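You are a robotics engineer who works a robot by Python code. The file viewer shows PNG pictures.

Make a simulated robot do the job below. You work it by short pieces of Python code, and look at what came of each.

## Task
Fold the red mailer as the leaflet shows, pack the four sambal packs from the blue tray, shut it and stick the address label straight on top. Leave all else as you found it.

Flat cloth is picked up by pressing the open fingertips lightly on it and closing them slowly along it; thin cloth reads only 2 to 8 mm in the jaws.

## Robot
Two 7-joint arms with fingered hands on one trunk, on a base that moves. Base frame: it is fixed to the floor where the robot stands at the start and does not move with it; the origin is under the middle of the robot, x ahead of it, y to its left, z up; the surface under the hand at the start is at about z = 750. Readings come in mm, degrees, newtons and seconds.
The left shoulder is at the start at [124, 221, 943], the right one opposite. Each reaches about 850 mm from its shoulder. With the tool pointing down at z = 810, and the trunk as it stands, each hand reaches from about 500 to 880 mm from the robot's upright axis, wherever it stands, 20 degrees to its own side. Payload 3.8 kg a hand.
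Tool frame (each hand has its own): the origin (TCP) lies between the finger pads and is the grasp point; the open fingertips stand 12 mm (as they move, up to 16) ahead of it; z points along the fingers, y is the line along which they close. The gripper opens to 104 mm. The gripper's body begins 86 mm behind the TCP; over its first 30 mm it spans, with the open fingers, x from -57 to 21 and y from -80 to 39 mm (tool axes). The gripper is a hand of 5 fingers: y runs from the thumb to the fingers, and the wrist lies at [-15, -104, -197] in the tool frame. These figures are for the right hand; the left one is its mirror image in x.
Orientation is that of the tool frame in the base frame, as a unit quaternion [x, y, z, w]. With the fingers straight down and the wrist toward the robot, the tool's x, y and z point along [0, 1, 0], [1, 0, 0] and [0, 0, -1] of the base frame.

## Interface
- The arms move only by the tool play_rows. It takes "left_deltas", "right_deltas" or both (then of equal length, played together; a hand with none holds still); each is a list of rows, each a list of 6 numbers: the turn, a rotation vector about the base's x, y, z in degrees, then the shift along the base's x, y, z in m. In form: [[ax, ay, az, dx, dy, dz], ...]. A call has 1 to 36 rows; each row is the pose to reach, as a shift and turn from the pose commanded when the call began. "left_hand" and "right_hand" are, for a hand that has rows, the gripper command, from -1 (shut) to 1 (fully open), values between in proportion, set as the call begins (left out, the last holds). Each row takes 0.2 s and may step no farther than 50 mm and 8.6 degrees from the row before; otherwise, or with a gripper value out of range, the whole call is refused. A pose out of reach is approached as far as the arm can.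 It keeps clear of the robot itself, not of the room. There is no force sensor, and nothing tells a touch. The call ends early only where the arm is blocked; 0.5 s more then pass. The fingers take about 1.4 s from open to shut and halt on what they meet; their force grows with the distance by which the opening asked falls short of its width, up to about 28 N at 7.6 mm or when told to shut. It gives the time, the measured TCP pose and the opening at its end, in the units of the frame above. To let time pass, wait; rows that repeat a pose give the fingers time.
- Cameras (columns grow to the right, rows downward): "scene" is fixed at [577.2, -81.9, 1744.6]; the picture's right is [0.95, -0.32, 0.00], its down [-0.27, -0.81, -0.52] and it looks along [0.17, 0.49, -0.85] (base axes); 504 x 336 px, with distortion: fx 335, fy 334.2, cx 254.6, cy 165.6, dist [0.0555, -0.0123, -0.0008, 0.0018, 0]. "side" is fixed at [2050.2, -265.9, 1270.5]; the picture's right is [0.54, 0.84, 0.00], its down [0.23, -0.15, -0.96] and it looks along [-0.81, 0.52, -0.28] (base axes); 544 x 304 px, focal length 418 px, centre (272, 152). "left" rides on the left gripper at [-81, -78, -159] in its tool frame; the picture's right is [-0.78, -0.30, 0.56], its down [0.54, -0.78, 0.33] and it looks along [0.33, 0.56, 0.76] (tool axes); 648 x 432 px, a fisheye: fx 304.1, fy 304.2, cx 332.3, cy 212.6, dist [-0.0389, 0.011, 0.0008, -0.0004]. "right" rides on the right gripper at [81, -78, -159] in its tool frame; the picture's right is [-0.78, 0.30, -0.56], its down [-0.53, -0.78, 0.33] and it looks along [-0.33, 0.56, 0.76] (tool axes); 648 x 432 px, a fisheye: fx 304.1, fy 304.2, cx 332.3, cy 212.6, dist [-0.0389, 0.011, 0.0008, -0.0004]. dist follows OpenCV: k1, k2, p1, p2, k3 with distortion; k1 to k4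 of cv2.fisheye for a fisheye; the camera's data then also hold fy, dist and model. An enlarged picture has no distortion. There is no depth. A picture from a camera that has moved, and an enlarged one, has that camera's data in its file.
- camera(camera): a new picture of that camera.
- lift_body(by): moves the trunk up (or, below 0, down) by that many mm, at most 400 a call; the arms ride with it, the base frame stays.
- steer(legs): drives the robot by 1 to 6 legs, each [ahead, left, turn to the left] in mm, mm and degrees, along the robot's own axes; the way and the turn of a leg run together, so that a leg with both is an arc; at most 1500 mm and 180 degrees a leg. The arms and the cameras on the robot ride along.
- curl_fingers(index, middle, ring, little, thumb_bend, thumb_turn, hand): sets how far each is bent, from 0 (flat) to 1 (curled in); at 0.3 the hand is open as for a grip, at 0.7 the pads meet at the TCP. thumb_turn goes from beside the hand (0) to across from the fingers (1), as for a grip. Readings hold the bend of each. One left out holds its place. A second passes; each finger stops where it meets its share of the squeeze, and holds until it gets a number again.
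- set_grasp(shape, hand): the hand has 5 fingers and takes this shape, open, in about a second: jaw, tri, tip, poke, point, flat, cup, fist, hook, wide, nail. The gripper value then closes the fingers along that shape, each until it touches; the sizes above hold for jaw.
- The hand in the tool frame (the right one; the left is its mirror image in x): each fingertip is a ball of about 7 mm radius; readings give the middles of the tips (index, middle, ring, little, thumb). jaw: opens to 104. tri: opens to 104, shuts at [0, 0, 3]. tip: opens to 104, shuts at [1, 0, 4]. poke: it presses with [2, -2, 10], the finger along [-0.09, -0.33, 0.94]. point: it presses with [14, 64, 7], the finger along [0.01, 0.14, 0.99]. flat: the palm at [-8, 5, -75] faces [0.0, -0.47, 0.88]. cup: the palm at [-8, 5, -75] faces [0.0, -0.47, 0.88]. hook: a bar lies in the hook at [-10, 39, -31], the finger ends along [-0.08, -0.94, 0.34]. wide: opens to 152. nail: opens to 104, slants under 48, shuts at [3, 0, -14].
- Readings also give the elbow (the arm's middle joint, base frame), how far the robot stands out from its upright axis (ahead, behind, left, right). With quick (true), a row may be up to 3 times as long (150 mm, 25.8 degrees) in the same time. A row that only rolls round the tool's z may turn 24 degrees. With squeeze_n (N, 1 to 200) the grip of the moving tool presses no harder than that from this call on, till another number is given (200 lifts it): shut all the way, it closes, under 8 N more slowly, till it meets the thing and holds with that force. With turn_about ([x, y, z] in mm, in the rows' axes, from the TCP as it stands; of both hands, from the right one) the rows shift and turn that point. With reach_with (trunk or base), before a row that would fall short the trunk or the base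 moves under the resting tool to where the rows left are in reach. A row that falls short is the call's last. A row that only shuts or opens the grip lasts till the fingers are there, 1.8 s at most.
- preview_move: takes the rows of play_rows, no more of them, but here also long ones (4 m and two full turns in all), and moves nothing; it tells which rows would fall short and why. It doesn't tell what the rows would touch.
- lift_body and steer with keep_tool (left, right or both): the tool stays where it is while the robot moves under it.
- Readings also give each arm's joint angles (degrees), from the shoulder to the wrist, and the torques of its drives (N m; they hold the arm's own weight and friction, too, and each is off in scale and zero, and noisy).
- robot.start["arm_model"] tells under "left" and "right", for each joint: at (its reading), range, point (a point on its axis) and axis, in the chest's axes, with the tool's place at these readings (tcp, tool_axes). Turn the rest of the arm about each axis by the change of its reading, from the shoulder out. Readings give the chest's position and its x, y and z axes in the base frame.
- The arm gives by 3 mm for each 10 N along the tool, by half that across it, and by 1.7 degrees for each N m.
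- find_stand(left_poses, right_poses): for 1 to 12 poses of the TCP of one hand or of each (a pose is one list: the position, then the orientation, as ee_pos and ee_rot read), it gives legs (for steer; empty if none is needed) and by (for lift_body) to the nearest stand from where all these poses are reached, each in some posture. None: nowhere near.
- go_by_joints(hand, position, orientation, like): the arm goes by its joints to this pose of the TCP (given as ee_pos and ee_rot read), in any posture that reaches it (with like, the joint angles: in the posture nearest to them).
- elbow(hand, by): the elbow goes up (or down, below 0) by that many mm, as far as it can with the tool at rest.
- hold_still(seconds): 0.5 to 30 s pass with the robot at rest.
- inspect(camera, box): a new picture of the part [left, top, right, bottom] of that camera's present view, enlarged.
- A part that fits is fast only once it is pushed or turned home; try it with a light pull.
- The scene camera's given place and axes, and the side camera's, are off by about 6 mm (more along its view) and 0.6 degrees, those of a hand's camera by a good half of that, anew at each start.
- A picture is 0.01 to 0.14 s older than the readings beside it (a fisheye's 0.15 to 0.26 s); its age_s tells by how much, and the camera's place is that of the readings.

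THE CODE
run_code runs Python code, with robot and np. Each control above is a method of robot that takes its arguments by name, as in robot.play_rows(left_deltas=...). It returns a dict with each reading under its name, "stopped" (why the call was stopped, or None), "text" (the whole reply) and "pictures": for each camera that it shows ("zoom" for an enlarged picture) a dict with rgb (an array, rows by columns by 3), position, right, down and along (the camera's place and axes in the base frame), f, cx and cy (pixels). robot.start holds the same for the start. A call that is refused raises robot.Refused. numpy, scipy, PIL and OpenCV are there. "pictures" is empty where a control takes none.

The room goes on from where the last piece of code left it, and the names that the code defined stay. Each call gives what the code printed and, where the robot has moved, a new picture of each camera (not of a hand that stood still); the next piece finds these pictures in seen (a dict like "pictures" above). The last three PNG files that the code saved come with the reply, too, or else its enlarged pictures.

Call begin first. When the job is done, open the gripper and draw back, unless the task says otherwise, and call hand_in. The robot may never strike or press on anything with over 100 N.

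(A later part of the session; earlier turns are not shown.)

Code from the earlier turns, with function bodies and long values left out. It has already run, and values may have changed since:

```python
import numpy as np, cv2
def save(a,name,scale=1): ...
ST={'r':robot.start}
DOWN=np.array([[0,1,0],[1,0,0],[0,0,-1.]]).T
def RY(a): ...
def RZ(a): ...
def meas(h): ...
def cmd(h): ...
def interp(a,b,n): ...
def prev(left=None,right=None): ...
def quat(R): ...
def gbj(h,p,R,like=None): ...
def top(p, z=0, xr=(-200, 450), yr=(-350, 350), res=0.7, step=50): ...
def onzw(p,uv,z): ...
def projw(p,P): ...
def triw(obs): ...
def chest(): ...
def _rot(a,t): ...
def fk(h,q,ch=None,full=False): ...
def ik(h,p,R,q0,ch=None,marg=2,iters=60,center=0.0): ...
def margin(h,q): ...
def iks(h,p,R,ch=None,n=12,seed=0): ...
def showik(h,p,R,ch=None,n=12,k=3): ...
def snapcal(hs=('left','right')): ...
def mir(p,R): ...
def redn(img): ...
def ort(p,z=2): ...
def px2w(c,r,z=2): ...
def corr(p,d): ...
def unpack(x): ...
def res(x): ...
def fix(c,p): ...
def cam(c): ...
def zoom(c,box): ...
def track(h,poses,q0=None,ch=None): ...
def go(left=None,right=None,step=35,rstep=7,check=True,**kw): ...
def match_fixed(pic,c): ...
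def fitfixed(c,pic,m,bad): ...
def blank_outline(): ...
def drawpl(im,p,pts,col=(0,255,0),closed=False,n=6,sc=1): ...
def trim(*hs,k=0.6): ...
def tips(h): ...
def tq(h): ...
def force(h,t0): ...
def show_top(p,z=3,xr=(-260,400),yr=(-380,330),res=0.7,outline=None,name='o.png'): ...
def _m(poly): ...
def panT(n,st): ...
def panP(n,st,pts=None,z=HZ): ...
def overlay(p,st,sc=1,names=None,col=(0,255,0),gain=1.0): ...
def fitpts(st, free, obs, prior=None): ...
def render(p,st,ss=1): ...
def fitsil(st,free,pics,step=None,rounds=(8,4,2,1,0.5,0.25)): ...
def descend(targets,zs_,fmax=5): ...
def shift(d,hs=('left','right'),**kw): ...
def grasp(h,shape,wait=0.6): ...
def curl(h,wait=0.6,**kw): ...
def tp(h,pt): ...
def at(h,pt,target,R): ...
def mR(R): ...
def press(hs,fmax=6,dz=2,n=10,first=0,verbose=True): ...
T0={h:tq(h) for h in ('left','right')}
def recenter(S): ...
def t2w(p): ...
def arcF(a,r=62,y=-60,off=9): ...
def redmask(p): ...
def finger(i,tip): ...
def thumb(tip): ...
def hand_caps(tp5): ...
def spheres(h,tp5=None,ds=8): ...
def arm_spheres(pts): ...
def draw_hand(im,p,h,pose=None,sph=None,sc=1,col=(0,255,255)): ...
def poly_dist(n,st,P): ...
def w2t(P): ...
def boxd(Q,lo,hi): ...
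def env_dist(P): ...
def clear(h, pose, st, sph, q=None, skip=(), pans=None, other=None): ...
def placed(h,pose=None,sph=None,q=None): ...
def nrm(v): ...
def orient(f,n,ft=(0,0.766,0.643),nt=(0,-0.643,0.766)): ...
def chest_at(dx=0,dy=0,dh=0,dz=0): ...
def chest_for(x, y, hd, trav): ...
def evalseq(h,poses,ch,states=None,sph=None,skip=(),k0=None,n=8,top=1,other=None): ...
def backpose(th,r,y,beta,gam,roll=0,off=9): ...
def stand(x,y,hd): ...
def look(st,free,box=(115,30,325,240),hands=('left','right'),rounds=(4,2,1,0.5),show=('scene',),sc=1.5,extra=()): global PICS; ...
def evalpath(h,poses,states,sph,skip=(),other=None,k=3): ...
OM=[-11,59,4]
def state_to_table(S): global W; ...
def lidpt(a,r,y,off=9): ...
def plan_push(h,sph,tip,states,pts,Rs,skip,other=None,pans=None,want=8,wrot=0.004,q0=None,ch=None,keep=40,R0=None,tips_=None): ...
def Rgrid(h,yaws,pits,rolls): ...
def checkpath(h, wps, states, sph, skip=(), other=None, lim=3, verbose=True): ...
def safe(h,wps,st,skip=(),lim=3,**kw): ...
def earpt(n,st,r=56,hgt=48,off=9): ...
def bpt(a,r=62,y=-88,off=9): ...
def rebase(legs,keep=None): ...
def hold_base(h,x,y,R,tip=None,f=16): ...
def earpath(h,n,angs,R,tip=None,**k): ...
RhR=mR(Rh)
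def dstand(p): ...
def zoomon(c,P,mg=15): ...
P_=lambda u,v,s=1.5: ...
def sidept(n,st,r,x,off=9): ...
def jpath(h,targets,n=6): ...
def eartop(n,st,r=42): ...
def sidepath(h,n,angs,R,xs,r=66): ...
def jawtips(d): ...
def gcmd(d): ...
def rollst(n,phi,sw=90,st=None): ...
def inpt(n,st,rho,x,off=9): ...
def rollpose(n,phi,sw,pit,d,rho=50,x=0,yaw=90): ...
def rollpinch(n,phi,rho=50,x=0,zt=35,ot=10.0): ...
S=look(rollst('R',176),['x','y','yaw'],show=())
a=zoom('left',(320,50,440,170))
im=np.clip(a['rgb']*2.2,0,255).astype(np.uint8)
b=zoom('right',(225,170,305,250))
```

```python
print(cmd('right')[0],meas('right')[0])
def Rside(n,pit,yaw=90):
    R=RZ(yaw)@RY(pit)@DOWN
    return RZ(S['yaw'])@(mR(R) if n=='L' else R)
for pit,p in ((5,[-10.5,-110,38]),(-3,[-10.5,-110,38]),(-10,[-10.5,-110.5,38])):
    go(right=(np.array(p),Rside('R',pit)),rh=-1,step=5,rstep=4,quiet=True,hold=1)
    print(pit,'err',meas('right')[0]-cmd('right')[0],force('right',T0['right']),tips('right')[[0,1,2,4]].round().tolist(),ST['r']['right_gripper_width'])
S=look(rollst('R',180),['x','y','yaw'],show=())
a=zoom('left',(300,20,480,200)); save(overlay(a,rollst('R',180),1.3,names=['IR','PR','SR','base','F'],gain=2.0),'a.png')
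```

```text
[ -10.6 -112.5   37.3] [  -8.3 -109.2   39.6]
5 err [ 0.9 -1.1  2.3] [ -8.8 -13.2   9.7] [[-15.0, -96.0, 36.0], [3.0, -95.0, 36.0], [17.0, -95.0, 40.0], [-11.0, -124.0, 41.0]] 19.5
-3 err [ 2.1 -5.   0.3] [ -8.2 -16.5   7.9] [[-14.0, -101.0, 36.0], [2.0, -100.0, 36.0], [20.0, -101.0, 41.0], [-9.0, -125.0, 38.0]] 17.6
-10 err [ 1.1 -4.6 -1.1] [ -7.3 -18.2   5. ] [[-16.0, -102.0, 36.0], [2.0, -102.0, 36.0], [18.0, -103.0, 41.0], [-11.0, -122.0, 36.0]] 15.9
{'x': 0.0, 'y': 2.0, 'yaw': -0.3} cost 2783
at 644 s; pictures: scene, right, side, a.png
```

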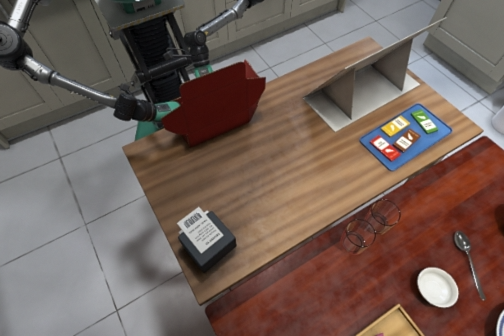

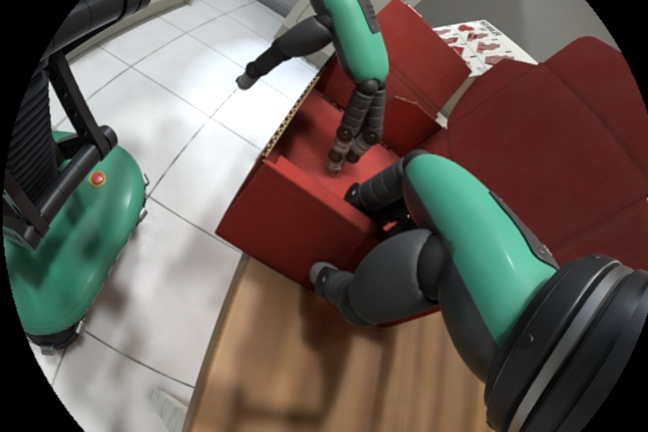

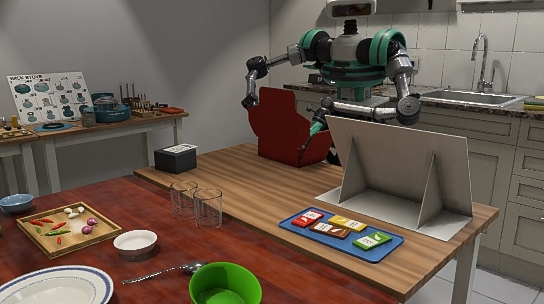

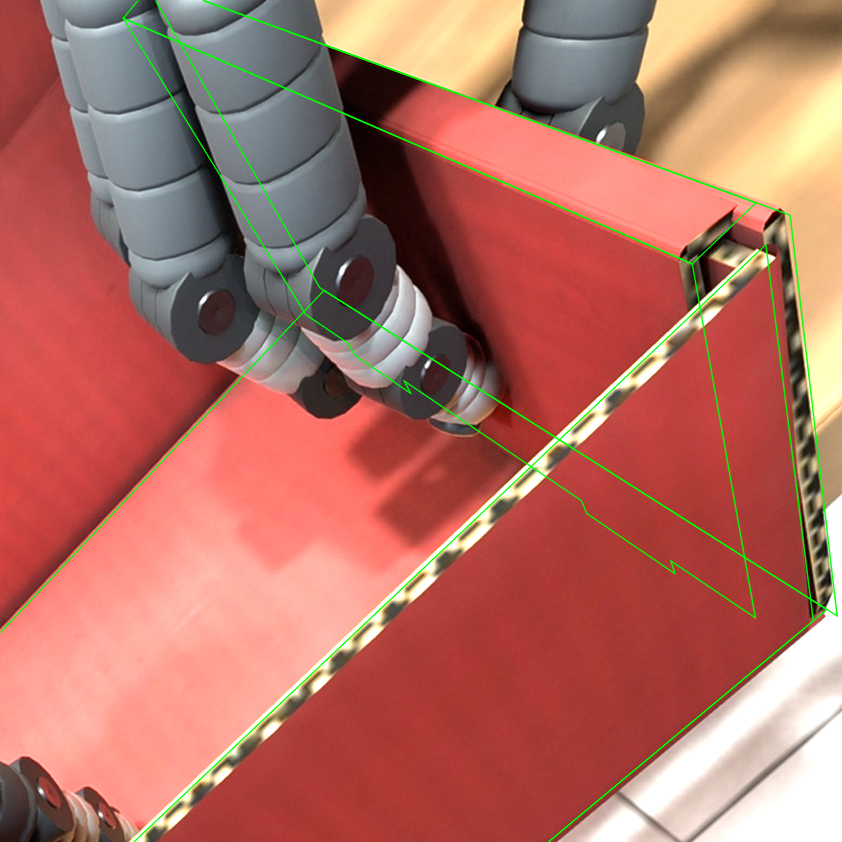

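```python
go(right=(np.array([-10.5,-112.5,37]),Rside('R',-5)),step=5,rstep=4,quiet=True,hold=4)
print(tips('right')[[0,1,2,4]].round().tolist(),ST['r']['right_gripper_width'])
go(right=(None,None),rh=gcmd(55),hold=4)
print(tips('right')[[0,1,2,4]].round().tolist())
S=look(rollst('R',180),['x','y','yaw'],show=())
a=zoom('left',(300,20,480,200)); save(overlay(a,S,1.3,names=['IR','PR','SR','base','F'],gain=2.0),'a.png')
```

```text
[[-16.0, -102.0, 34.0], [1.0, -102.0, 36.0], [18.0, -101.0, 39.0], [-12.0, -120.0, 35.0]] 11.2
right at [ -10.3 -113.2   35.9] err [ 0.2 -0.7 -1.1] rot 0.5 w 39.9 q [75, 49, -97, 94, -67, 41, 117] elb [-208. -450.  349.]
[[-16.0, -86.0, 34.0], [1.0, -86.0, 36.0], [18.0, -86.0, 39.0], [-11.0, -141.0, 30.0]]
{'x': 1.0, 'y': 1.5, 'yaw': -0.4} cost 3531
at 651 s; pictures: scene, right, side, a.png
```

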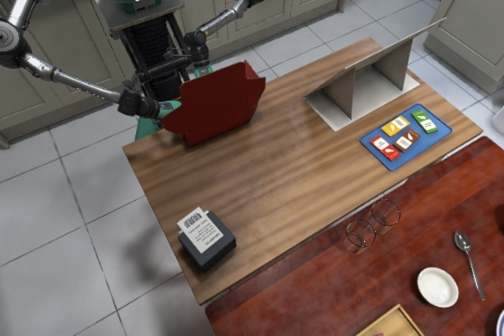

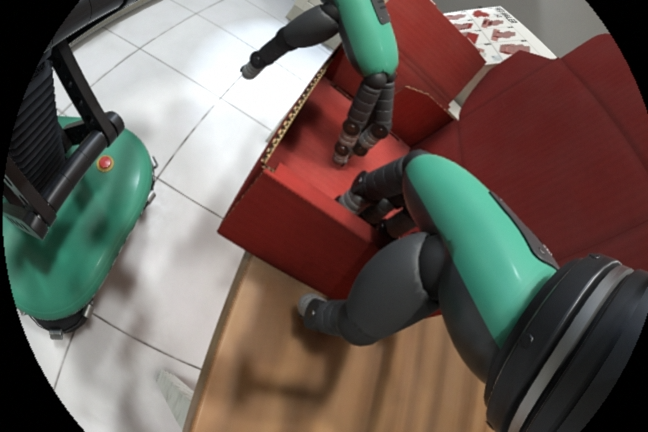

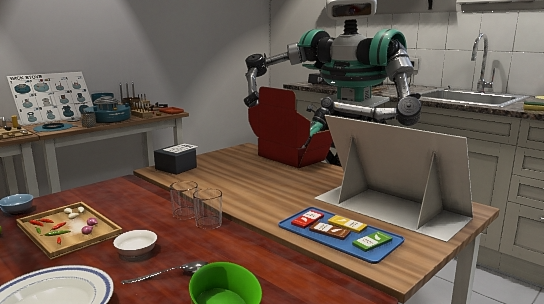

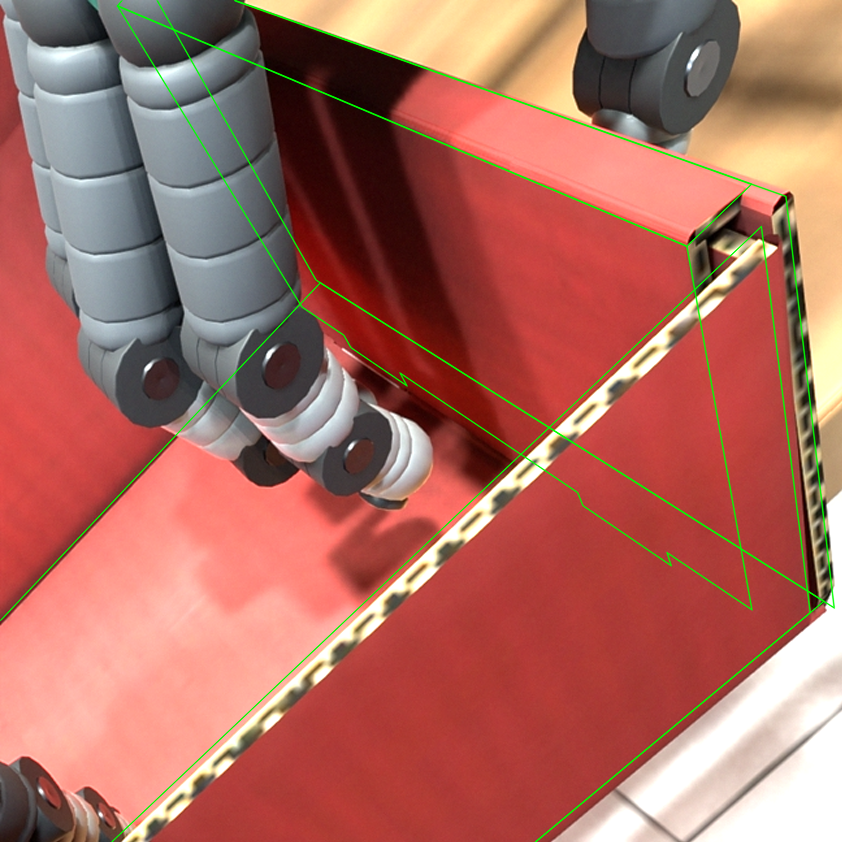

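```python
S.update(PR=90,IR=90,SR=90,FER=90,BER=90)
safe('right',[(np.array([-12,-113,120]),Rside('R',-10)),(np.array([-30,-170,150]),Rside('R',-15,75))],S,lim=3,step=25)
a=zoom('left',(330,55,440,165)); save(np.clip(a['rgb']*2.0,0,255),'a.png',1.3)
save(overlay(a,S,1.3,names=['IR','PR','SR','base','F'],gain=2.0),'b.png')
```

```text
right path [(14.0, 'r2', 'IR'), (36.8, 'palm', 'WR')] q [ 62.  73. -72. 115. -66.  40. 128.]
right at [ -30.3 -168.2  149.2] err [-0.3  1.8 -0.8] rot 0.2 w 39.9 q [78, 74, -90, 116, -61, 36, 125] elb [-305. -523.  397.]
at 656 s; pictures: scene, right, side, a.png, b.png
```

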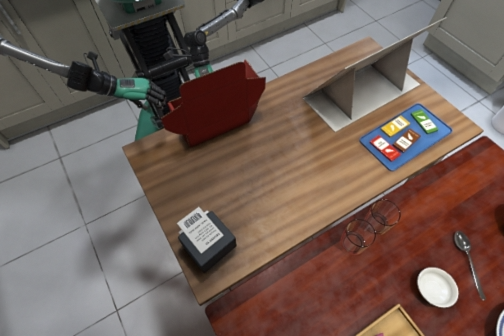

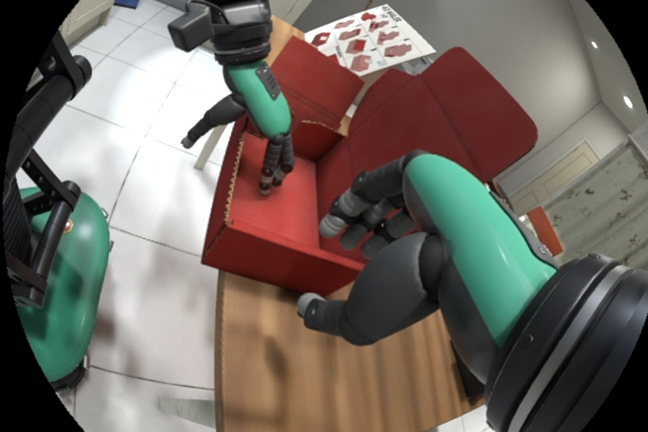

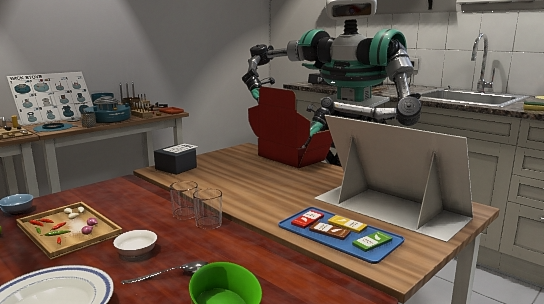

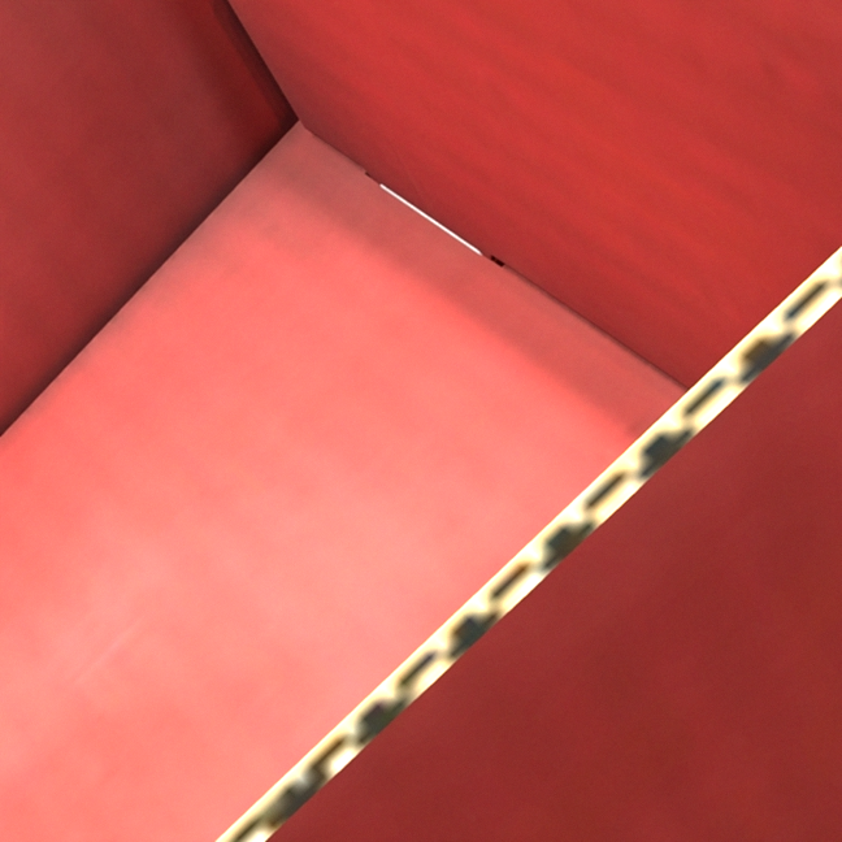

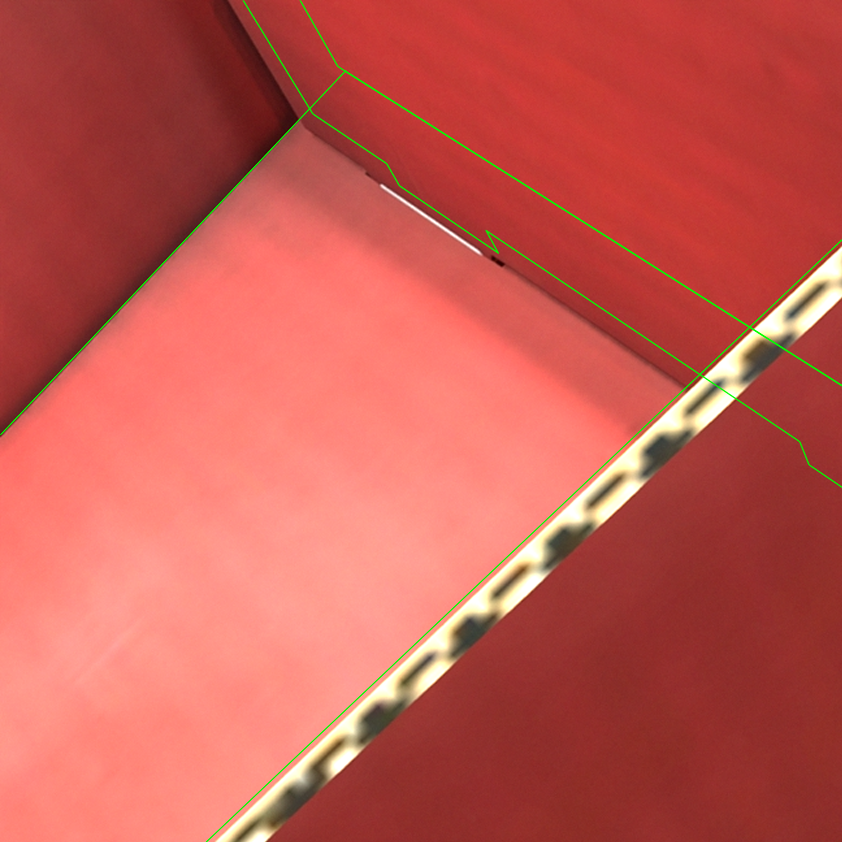

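```python
p,R=cmd('left')
go(left=(p+[0,0,14],None),step=7,quiet=True)
safe('left',[(p+[-3,0,95],None)],S,lim=2,step=25)
S=look(S,['x','y','yaw','SL','B','lid','F'],show=('scene',))
seqL=[(0,58,-60),(0,66,-60),(0,78,-56),(0,90,-52),(20,90,-50),(40,90,-48),(60,90,-46),(75,90,-44)]
PL1=[rollpose('L',p,s,pt,89) for p,s,pt in seqL]; PL2=[rollpinch('L',p) for p in (90,105,120,135,150,165)]
o=showik('left',*PL1[0][0]); o=showik('left',*PL2[-1][0])
o=showik('right',*at('right',OM,[-15,-20,10],RhR))
print(RhR, ST['r']['trunk travel left (down, up)'])
```

```text
left path [(16.3, 'm2', 'base')] q [ 37.  36. -60. 130.  17. -89.  57.]
left at [-77.   19.2 103.5] err [-0.2  1.   2.2] rot 0.2 w 96.9 q [36, 36, -59, 130, 17, -89, 56] elb [-292.  348.  219.]
{'x': 1.0, 'y': 2.0, 'yaw': -0.4, 'SL': 67.0, 'B': 90.0, 'lid': -1.5, 'F': 91} cost 2365
left marg 9 [ 49.  38. -61.  31. -18. 106.  60.] elb [-253.  354.  261.] wr [  8. 448.  84.]
left marg 8 [  66.   38. -116.   31. -156. -107. -132.] elb [-227.  355.  295.] wr [  8. 448.  84.]
left marg 2 [  40.   28.  -11.   31.  120. -113. -111.] elb [-260.  325.  231.] wr [  8. 448.  84.]
left marg 48 [ 79.  49. -99.  92. -70.  49. 116.] elb [-231.  396.  365.] wr [  7. 204. 242.]
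left marg 47 [ 48.  45. -57.  92. -93.  68. 120.] elb [-270.  381.  273.] wr [  7. 204. 242.]
left marg 46 [ 47.  44. -56.  92.  87. -69. -60.] elb [-271.  379.  271.] wr [  7. 204. 242.]
right marg 29 [  9.  13. -45. 115. -10. -81.  39.] elb [-374. -296.  141.] wr [-168.  -51.  217.]
right marg 10 [  80.   27. -114.  115. -154.   72.  -80.] elb [-152. -355.  343.] wr [-168.  -51.  217.]
[[-0.2  1.  -0. ]
 [ 1.   0.2 -0. ]
 [ 0.  -0.  -1. ]] [-262.0, 195.0]
at 660 s; pictures: scene, left, side, o0.png
```

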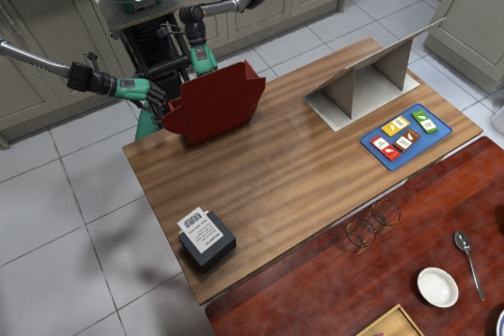

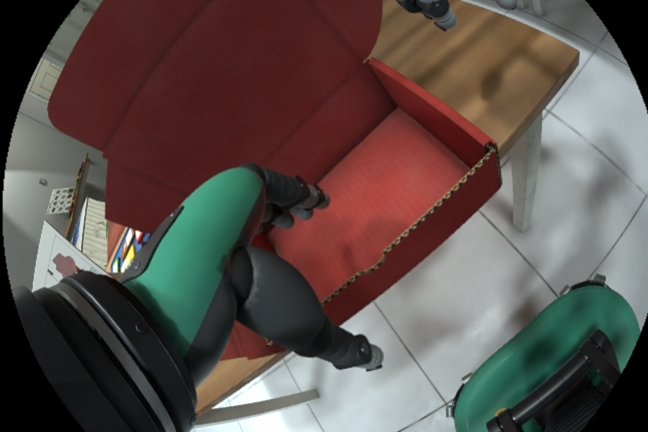

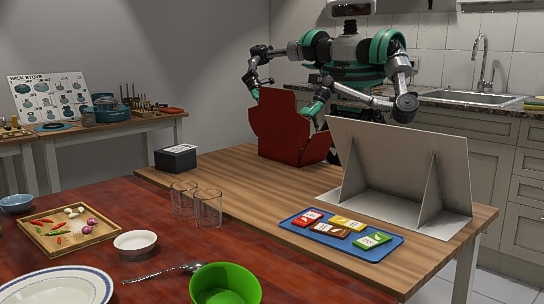

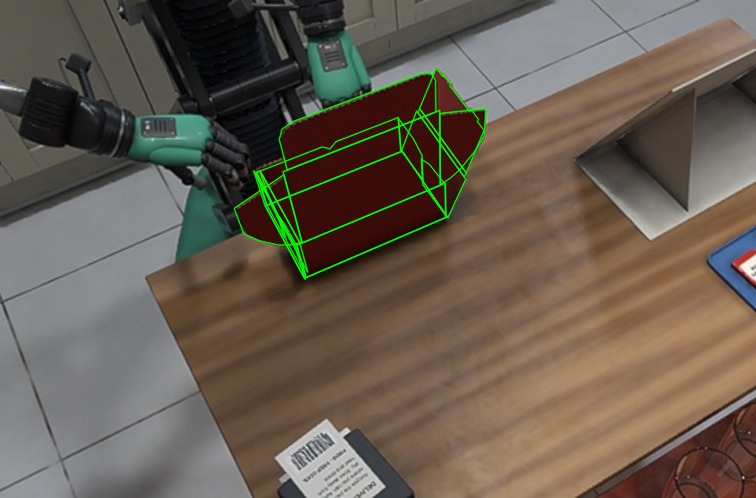

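```python
def jcheck(h,ps,like,st,q0=None,n=14,other=True,sph=None):
    q=np.array(ST['r'][h+'_joint angles'] if q0 is None else q0,float); qt,ep,er,_=ik(h,*ps,like,center=0.1); sp=sph or spheres(h)
    o=placed('left' if h=='right' else 'right') if other else None; w=[]; P=[]
    for k in range(1,n+1):
        qq=q+(qt-q)*k/n; pp=fk(h,qq); w.append(clear(h,pp,st,sp,q=qq,other=o)[0]); P.append(pp[0])
    P=np.array(P); print(h,'to',qt.round(),'ep %.0f'%ep,'worst',min(w),'box',P.min(0).round(),P.max(0).round()); return qt,min(w)[0]
S.update(F=90)
LA=(np.array([-70,230,230.]),mR(RZ(45)@DOWN))
print(checkpath('left',[(np.array([-77,40,200.]),mR(RZ(20)@DOWN)),LA],S,spheres('left'),other=placed('right')))
qA=track('left',interp(cmd('left'),LA,12))[-1][0]; print(qA.round())
LB=(np.array([-40,250,220.]),Rside('L',-50,60))
o=showik('left',*LB)
jcheck('left',LB,[30,75,-55,100,10,40,45],S,q0=qA)
RA=(np.array([-70,-200,220.]),RZ(45)@DOWN); o=showik('right',*RA)
jcheck('right',RA,[35,70,-45,130,80,-65,-10],S)
```

```text
left path [(55.9, 'i2', 'F'), (60.7, 'm2', 'IL')] q [ 51.  93. -46. 129.  98. -52. -12.]
55.9
[ 44.  93. -39. 129.  98. -51. -12.]
left marg 39 [-11.  50.  18. 105. -45.  62.  99.] elb [-462.  416.  247.] wr [-135.  447.  267.]
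left marg 39 [ 57.  93. -80. 105.  14.  52.  56.] elb [-422.  482.  424.] wr [-135.  447.  267.]
left marg 39 [ 22.  94. -47. 105.  17.  52.  54.] elb [-417.  482.  433.] wr [-135.  447.  267.]
left to [ 27.  93. -51. 105.  16.  52.  54.] ep 0 worst (62.7, 'i2', 'WL') box [-40. 241. 220.] [ 65. 285. 261.]
right marg 7 [ 29.  74. -23. 137.  75. -65.  10.] elb [-344. -530.  356.] wr [-133. -284.  417.]
right marg 4 [  52.   81.  -47.  137. -102.   57. -168.] elb [-344. -537.  398.] wr [-133. -284.  417.]
right marg 2 [ -9. 145.  -0. 137. -29.   5. 149.] elb [-320. -418.  653.] wr [-133. -286.  417.]
right to [ 40.  79. -35. 137.  77. -60.  12.] ep 0 worst (18.6, 'r2', 'T') box [ -70. -200.  183.] [  73. -119.  306.]
at 660 s; pictures: none, as the robot has not moved
```

```python
safe('left',[(np.array([-77,40,200.]),mR(RZ(20)@DOWN)),LA],S,lim=15,step=40)
qt,m=jcheck('left',LB,[30,85,-55,105,15,52,54],S)
assert m>30
gbj('left',*LB,like=qt)
RB=(np.array([-60,-270,220.]),Rside('R',-40,60))
safe('right',[RB],S,lim=15,step=40)
RA=(np.array([-60,-260,220.]),RZ(45)@DOWN)
jcheck('right',RA,[35,75,-35,130,85,-60,0],S)
```

```text
left path [(55.9, 'i2', 'F'), (60.7, 'm2', 'IL')] q [ 51.  93. -46. 129.  98. -52. -12.]
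left at [-69.1 231.1 226.6] err [ 0.9  1.1 -3.4] rot 0.4 w 96.9 q [25, 96, -22, 129, 101, -48, -13] elb [-417.  485.  457.]
left to [ 27.  94. -51. 106.  16.  52.  54.] ep 0 worst (64.2, 'i2', 'WL') box [-40. 243. 220.] [ 63. 287. 262.]
left at [-39.4 249.6 220.1] err [ 0.6 -0.4  0.1] rot 0.4 w 96.9 q [24, 94, -48, 105, 17, 52, 53] elb [-418.  480.  434.]
right path [(55.4, 'l2', 'WR')] q [ 41. 104. -65. 122.  15.  37.  55.]
right at [ -59.8 -270.2  218.1] err [ 0.2 -0.2 -1.9] rot 0.3 w 39.9 q [71, 103, -91, 122, 1, 36, 68] elb [-434. -544.  440.]
right to [ 33.  94. -29. 133.  93. -49.  -3.] ep 0 worst (99.4, 'i2', 'WR') box [ -60. -295.  220.] [  42. -260.  261.]
at 669 s; pictures: scene, right, left, side
```

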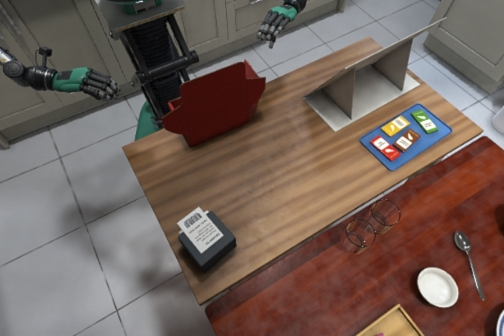

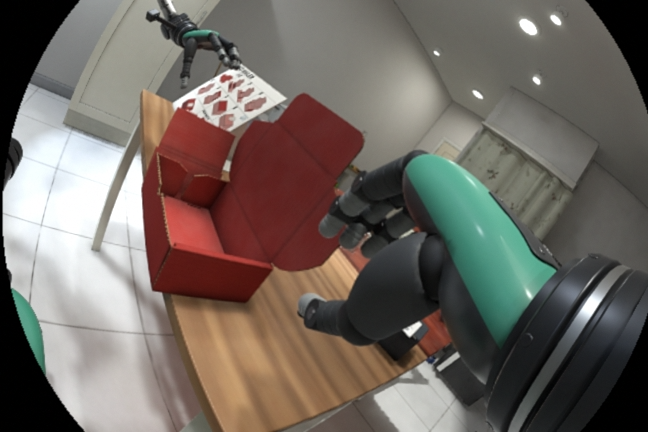

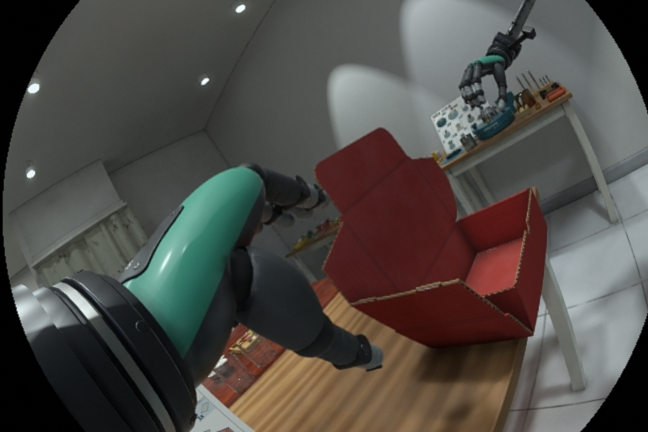

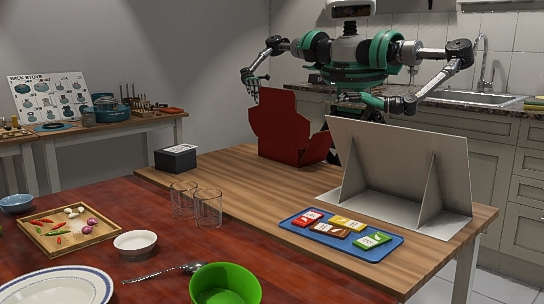

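```python
gbj('right',*RA,like=[33,94,-29,133,93,-49,-3])
rebase([[0,62,0]])
go(right=(None,None),rh=1,quiet=True,hold=3)
S=look(S,['x','y','yaw','SL','B','lid','F','BEL','FEL'],show=('scene','right','left'),extra=[('side',(200,70,360,200))])
print(meas('left')[0],meas('right')[0])
```

```text
right at [ -59.5 -259.4  218.8] err [ 0.5  0.6 -1.2] rot 0.3 w 39.9 q [65, 91, -65, 132, 89, -49, -3] elb [-380. -547.  441.]
robot at [-460.9   22.9] hd 1.9
{'x': 0.0, 'y': 3.5, 'yaw': -0.3, 'SL': 67.0, 'B': 89.0, 'lid': -1.5, 'F': 93.5, 'BEL': 116.5, 'FEL': 87.5} cost 2230
[-41.7 311.1 220.6] [ -61.3 -198.5  219.3]
at 678 s; pictures: scene, right, left, side, o0.png, o1.png, o2.png
```

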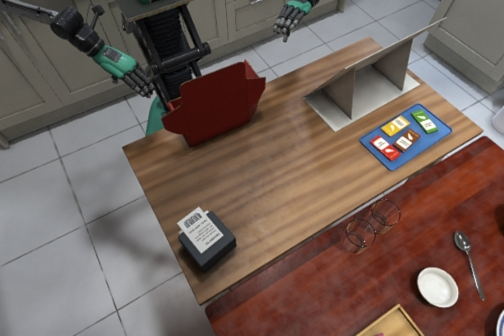

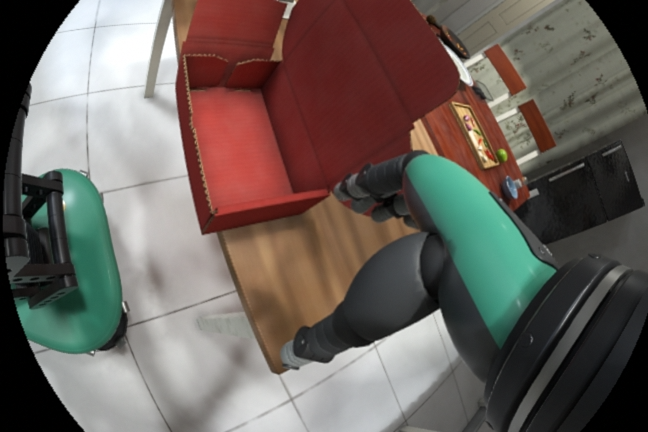

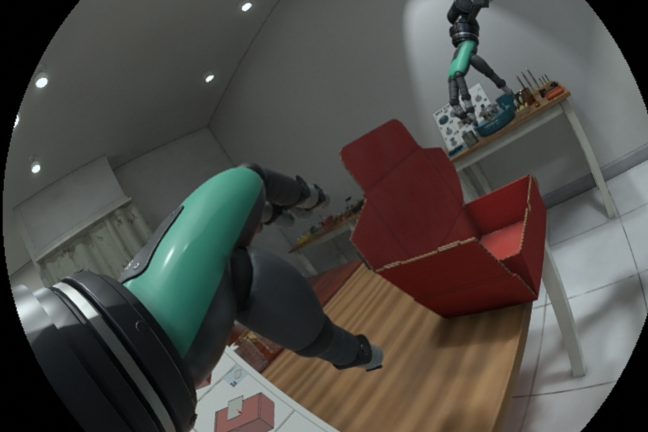

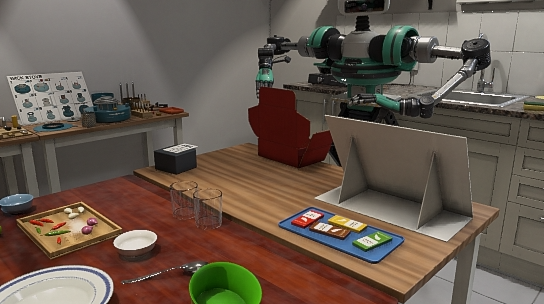

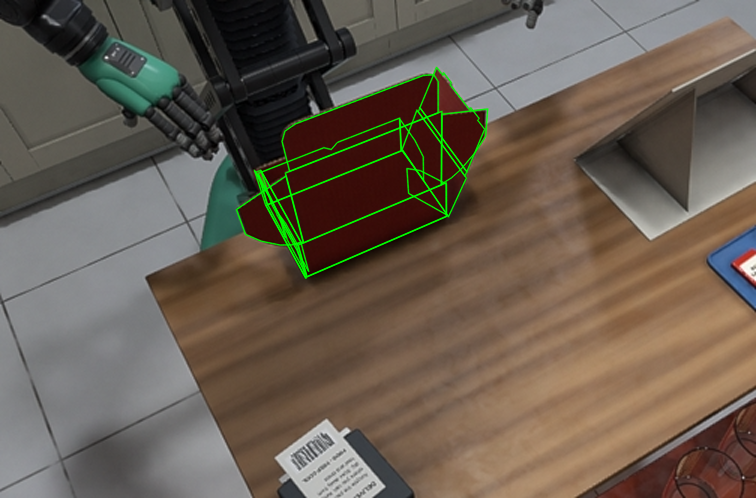

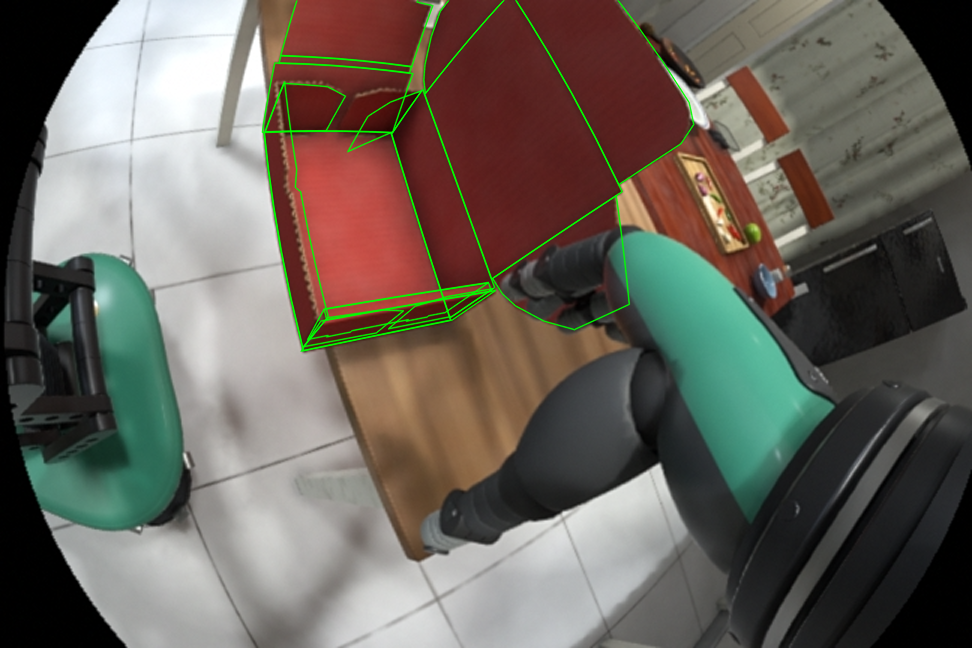

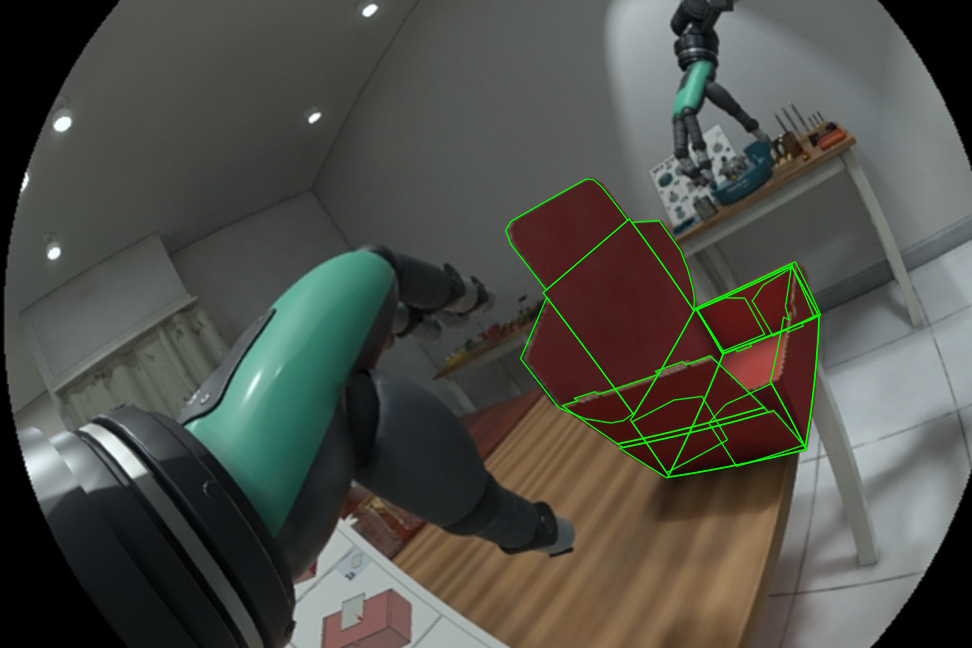

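```python
S.update(BEL=92,F=89.5,x=0.5,y=3,B=89.5)
w=[(np.array([-75,-40,170.]),RZ(20)@DOWN),at('right',OM,[-15,-20,110],RhR),at('right',OM,[-15,-20,40],RhR)]
safe('right',w,S,lim=4,step=30)
hold_base('right',-15,-20,RhR)
PL1=[rollpose('L',p,s,pt,89) for p,s,pt in seqL]; PL2=[rollpinch('L',p) for p in (90,105,120,135,150,165)]
posesL=[p[0] for p in PL1]+[p[0] for p in PL2]; stsL=[p[1] for p in PL1]+[p[1] for p in PL2]; dsL=[89]*len(PL1)+[p[2] for p in PL2]; stsL[0]=stsL[1]
oth=placed('right')
tr=track('left',interp(cmd('left'),posesL[0],8)+posesL)[8:]
for ps,st,d,o in zip(posesL,stsL,dsL,tr):
    sp=spheres('left',jawtips(d))
    print(st['SL'],st['PL']*2,'d %.0f'%d,ps[0].round(),o[0].round(),round(o[1]),clear('left',ps,st,sp,q=(o[3],),other=oth,skip=[(('i2','m2','r2','l2','t2'),('IL','SL','FEL','BEL'))])[:3])
```

```text
right path [(67.8, 'l2', 'WR'), (58.0, 'i2', 'F'), (27.8, 't0', 'F')] q [ 34.  40. -66. 123.  11. -79.  64.]
right at [-76.2 -17.4  46.2] err [-1.4  2.   0.1] rot 0.2 w 101.7 q [50, 44, -83, 124, 16, -76, 76] elb [-247. -369.  284.]
right cmd z 6.0 meas 16.7 tips z [14.4 13.1 17.1 35.9 14.7] f [-2.8 -4.3 19.2]
66 0.0 d 89 [ -9. 226.  76.] [ 45.  36. -59.  39. -20.  97.  60.] 0 [(20.4, 'm1', 'IL'), (27.8, 't2', 'table'), (46.2, 'm2', 'PL')]
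66 0.0 d 89 [ -9. 210.  86.] [ 44.  38. -59.  47. -19.  92.  61.] 0 [(1.5, 'm1', 'IL'), (37.9, 't2', 'table'), (42.0, 'm2', 'PL')]
78 0.0 d 89 [-10. 186.  98.] [ 43.  43. -59.  59. -21.  82.  65.] 0 [(3.9, 'm1', 'IL'), (38.7, 'l2', 'WL'), (42.0, 'm2', 'PL')]
90 0.0 d 89 [-10. 160. 105.] [ 44.  45. -61.  67. -23.  74.  68.] 0 [(6.1, 'm1', 'IL'), (36.8, 'l0', 'WL'), (42.0, 'm2', 'PL')]
90 20.0 d 89 [-10. 142. 106.] [ 45.  45. -62.  71. -25.  70.  70.] 0 [(10.7, 'm1', 'IL'), (36.1, 'l0', 'WL'), (39.8, 't2', 'PL')]
90 40.0 d 89 [-10. 125. 101.] [ 45.  44. -63.  72. -27.  67.  71.] 0 [(14.2, 'm1', 'IL'), (26.0, 't2', 'PL'), (32.8, 'palm', 'WL')]
90 60.0 d 89 [-10. 112.  90.] [ 46.  43. -64.  73. -29.  64.  72.] 0 [(16.4, 'm1', 'IL'), (21.2, 't2', 'PL'), (30.2, 't1', 'FEL')]
90 75.0 d 89 [-10. 105.  80.] [ 46.  42. -65.  73. -31.  63.  73.] 0 [(16.0, 'i1', 'IL'), (23.9, 't1', 'FEL'), (24.3, 't1', 'SL')]
90 90.0 d 87 [-10. 100.  69.] [ 46.  41. -66.  73. -34.  61.  74.] 0 [(14.6, 'i1', 'IL'), (20.2, 't1', 'FEL'), (20.6, 't1', 'SL')]
90 105.0 d 80 [-10.  99.  62.] [ 50.  43. -70.  77. -41.  55.  81.] 0 [(14.3, 'i1', 'IL'), (19.0, 't1', 'FEL'), (19.3, 't1', 'SL')]
90 120.0 d 71 [-10. 100.  55.] [ 55.  44. -74.  81. -49.  51.  90.] 0 [(13.6, 'i1', 'IL'), (18.3, 't1', 'FEL'), (18.7, 't1', 'SL')]
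90 135.0 d 62 [-10. 102.  49.] [ 60.  44. -80.  84. -59.  49. 101.] 0 [(13.0, 'i1', 'IL'), (16.4, 't1', 'FEL'), (16.7, 't1', 'SL')]
90 150.0 d 51 [-10. 106.  44.] [ 65.  43. -85.  87. -70.  49. 112.] 0 [(12.1, 'i1', 'IL'), (12.5, 't0', 'PL'), (12.5, 't0', 'SL')]
90 165.0 d 40 [-10. 111.  40.] [ 69.  40. -89.  88. -81.  51. 125.] 0 [(7.4, 't0', 'PL'), (7.4, 't0', 'SL'), (11.0, 'i1', 'IL')]
at 687 s; pictures: scene, right, side
```

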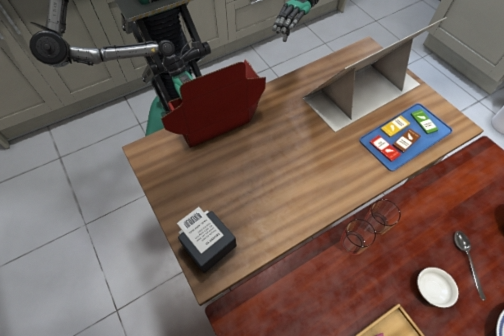

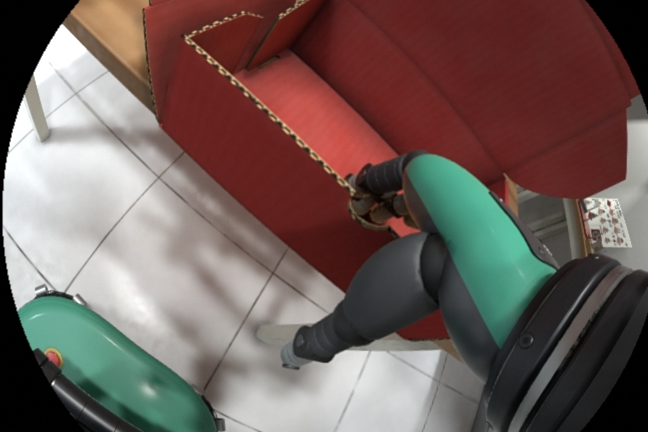

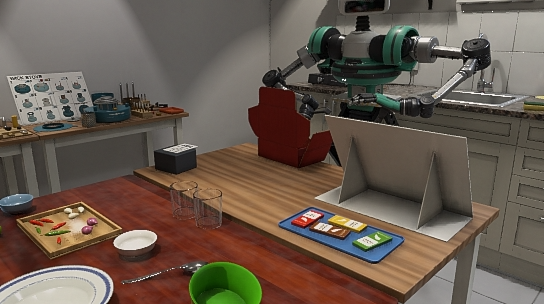

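```python
go(left=(None,None),lh=gcmd(89),hold=3,quiet=True); print(ST['r']['left_fingertips'])
pre=(posesL[0][0]+[-25,15,25],Rside('L',-58,80))
safe('left',[pre,posesL[0]],S,lim=8,step=30)
go(left=(None,None),hold=1,quiet=True); trim('left'); go(left=posesL[0]); print(tips('left').round())
T0['left']=tq('left')
go(left=posesL[1:6],step=14,rstep=5); print(force('left',T0['left']),force('right',T0['right']),ST['r']['left_fingertips'])
S=look(rollst('L',40),['x','y','yaw'],show=('left','right'))
```

```text
[[-6.4, 43.3, 4.5], [11.1, 43.9, 4.0], [27.0, 44.8, -0.5], [42.5, 46.2, -13.1], [-0.2, -45.4, 3.2]]
left path [(24.1, 'i2', 'IL'), (21.4, 'm2', 'IL')] q [ 45.  37. -58.  41. -20.  96.  60.]
left at [ -9.7 227.2  78. ] err [-0.4  1.   2. ] rot 0.4 w 71.5 q [45, 37, -59, 40, -19, 96, 60] elb [-264.  409.  261.]
left at [ -9.1 225.8  76.3] err [ 0.3 -0.4  0.3] rot 0.3 w 71.5 q [45, 37, -59, 41, -19, 96, 60] elb [-267.  408.  261.]
[[-16. 200. 111.]
 [  2. 200. 112.]
 [ 18. 204. 115.]
 [ 33. 214. 123.]
 [ -9. 246.  35.]]
left at [-10.7 126.4 101.4] err [-0.8  1.   0.3] rot 0.5 w 72.6 q [45, 44, -63, 73, -27, 67, 71] elb [-284.  440.  278.]
[-1.2  5.7  0.3] [ 4.3 -1.9 16.9] [[-5.7, 44.7, 3.6], [11.1, 43.9, 4.0], [27.0, 44.8, -0.5], [42.5, 46.2, -13.1], [-0.2, -45.4, 3.2]]
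{'x': 5.5, 'y': 3, 'yaw': -3.8} cost 3004
at 697 s; pictures: scene, right, left, side, o0.png, o1.png
```

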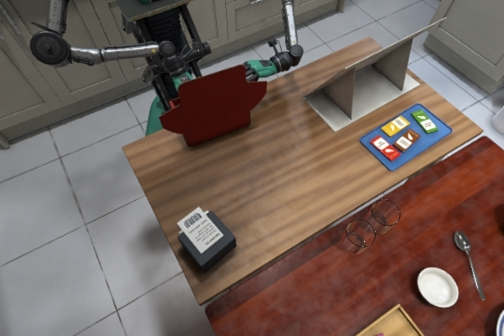

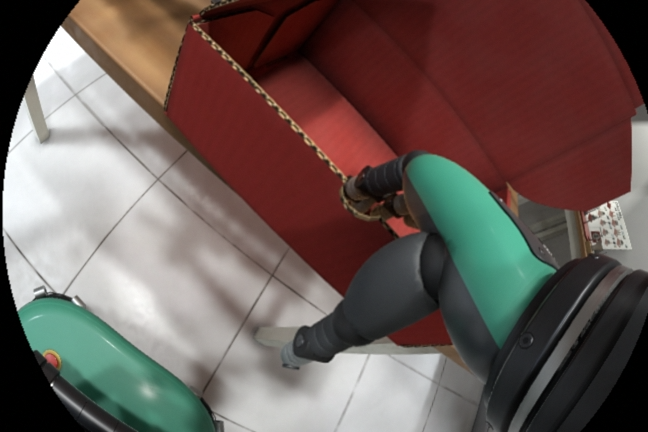

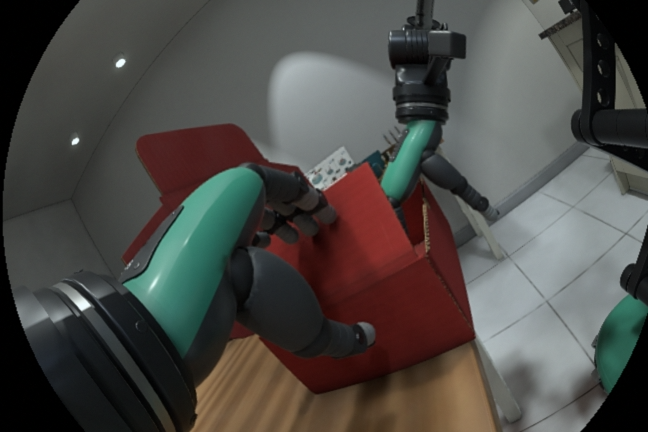

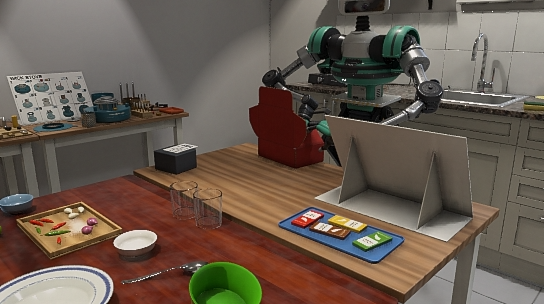

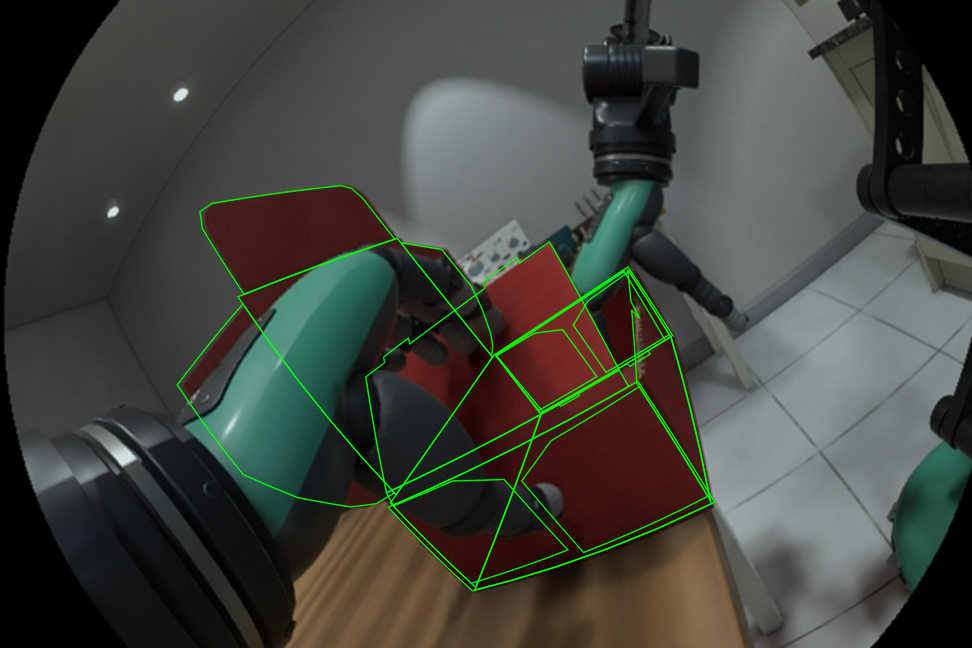

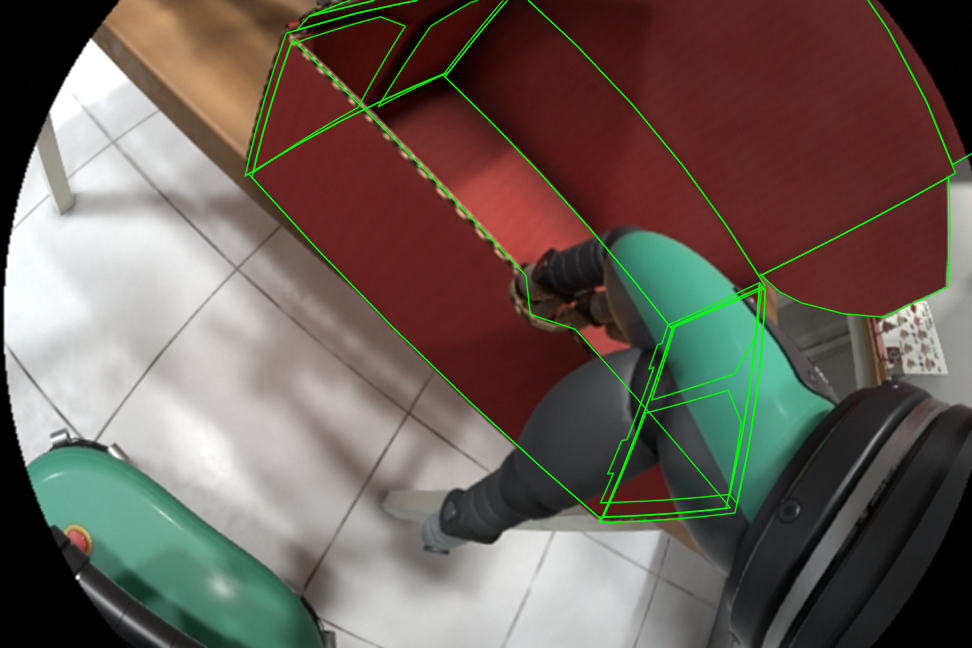

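```python
R_,t_=panT('base',S); print(((tips('left')-t_)@R_).round())
w=[rollpose('L',60,90,-46,89,x=-9)[0],rollpose('L',75,90,-44,89,x=-9)[0],rollpinch('L',90,x=-9)[0]]
go(left=w,step=10,rstep=5); print(force('left',T0['left']),force('right',T0['right']),((tips('left')-t_)@R_).round())
S=look(rollst('L',90),['x','y','yaw'],show=('left','right'))
```

```text
[[-28.  89. 132.]
 [-11.  90. 131.]
 [  4.  94. 135.]
 [ 19. 103. 144.]
 [-26. 150.  66.]]
left at [ -8.6 100.1  68.2] err [-0.5 -1.4 -0.5] rot 0.3 w 72.7 q [49, 39, -68, 69, -34, 65, 73] elb [-263.  420.  274.]
[-1.5  4.6  0.5] [ 3.8 -1.7 17.5] [[-26.  60.  94.]
 [ -9.  60.  94.]
 [  6.  62.  98.]
 [ 22.  70. 109.]
 [-20. 128.  36.]]
{'x': 5.0, 'y': 4, 'yaw': -4.5} cost 3457
at 699 s; pictures: scene, left, side, o0.png, o1.png
```

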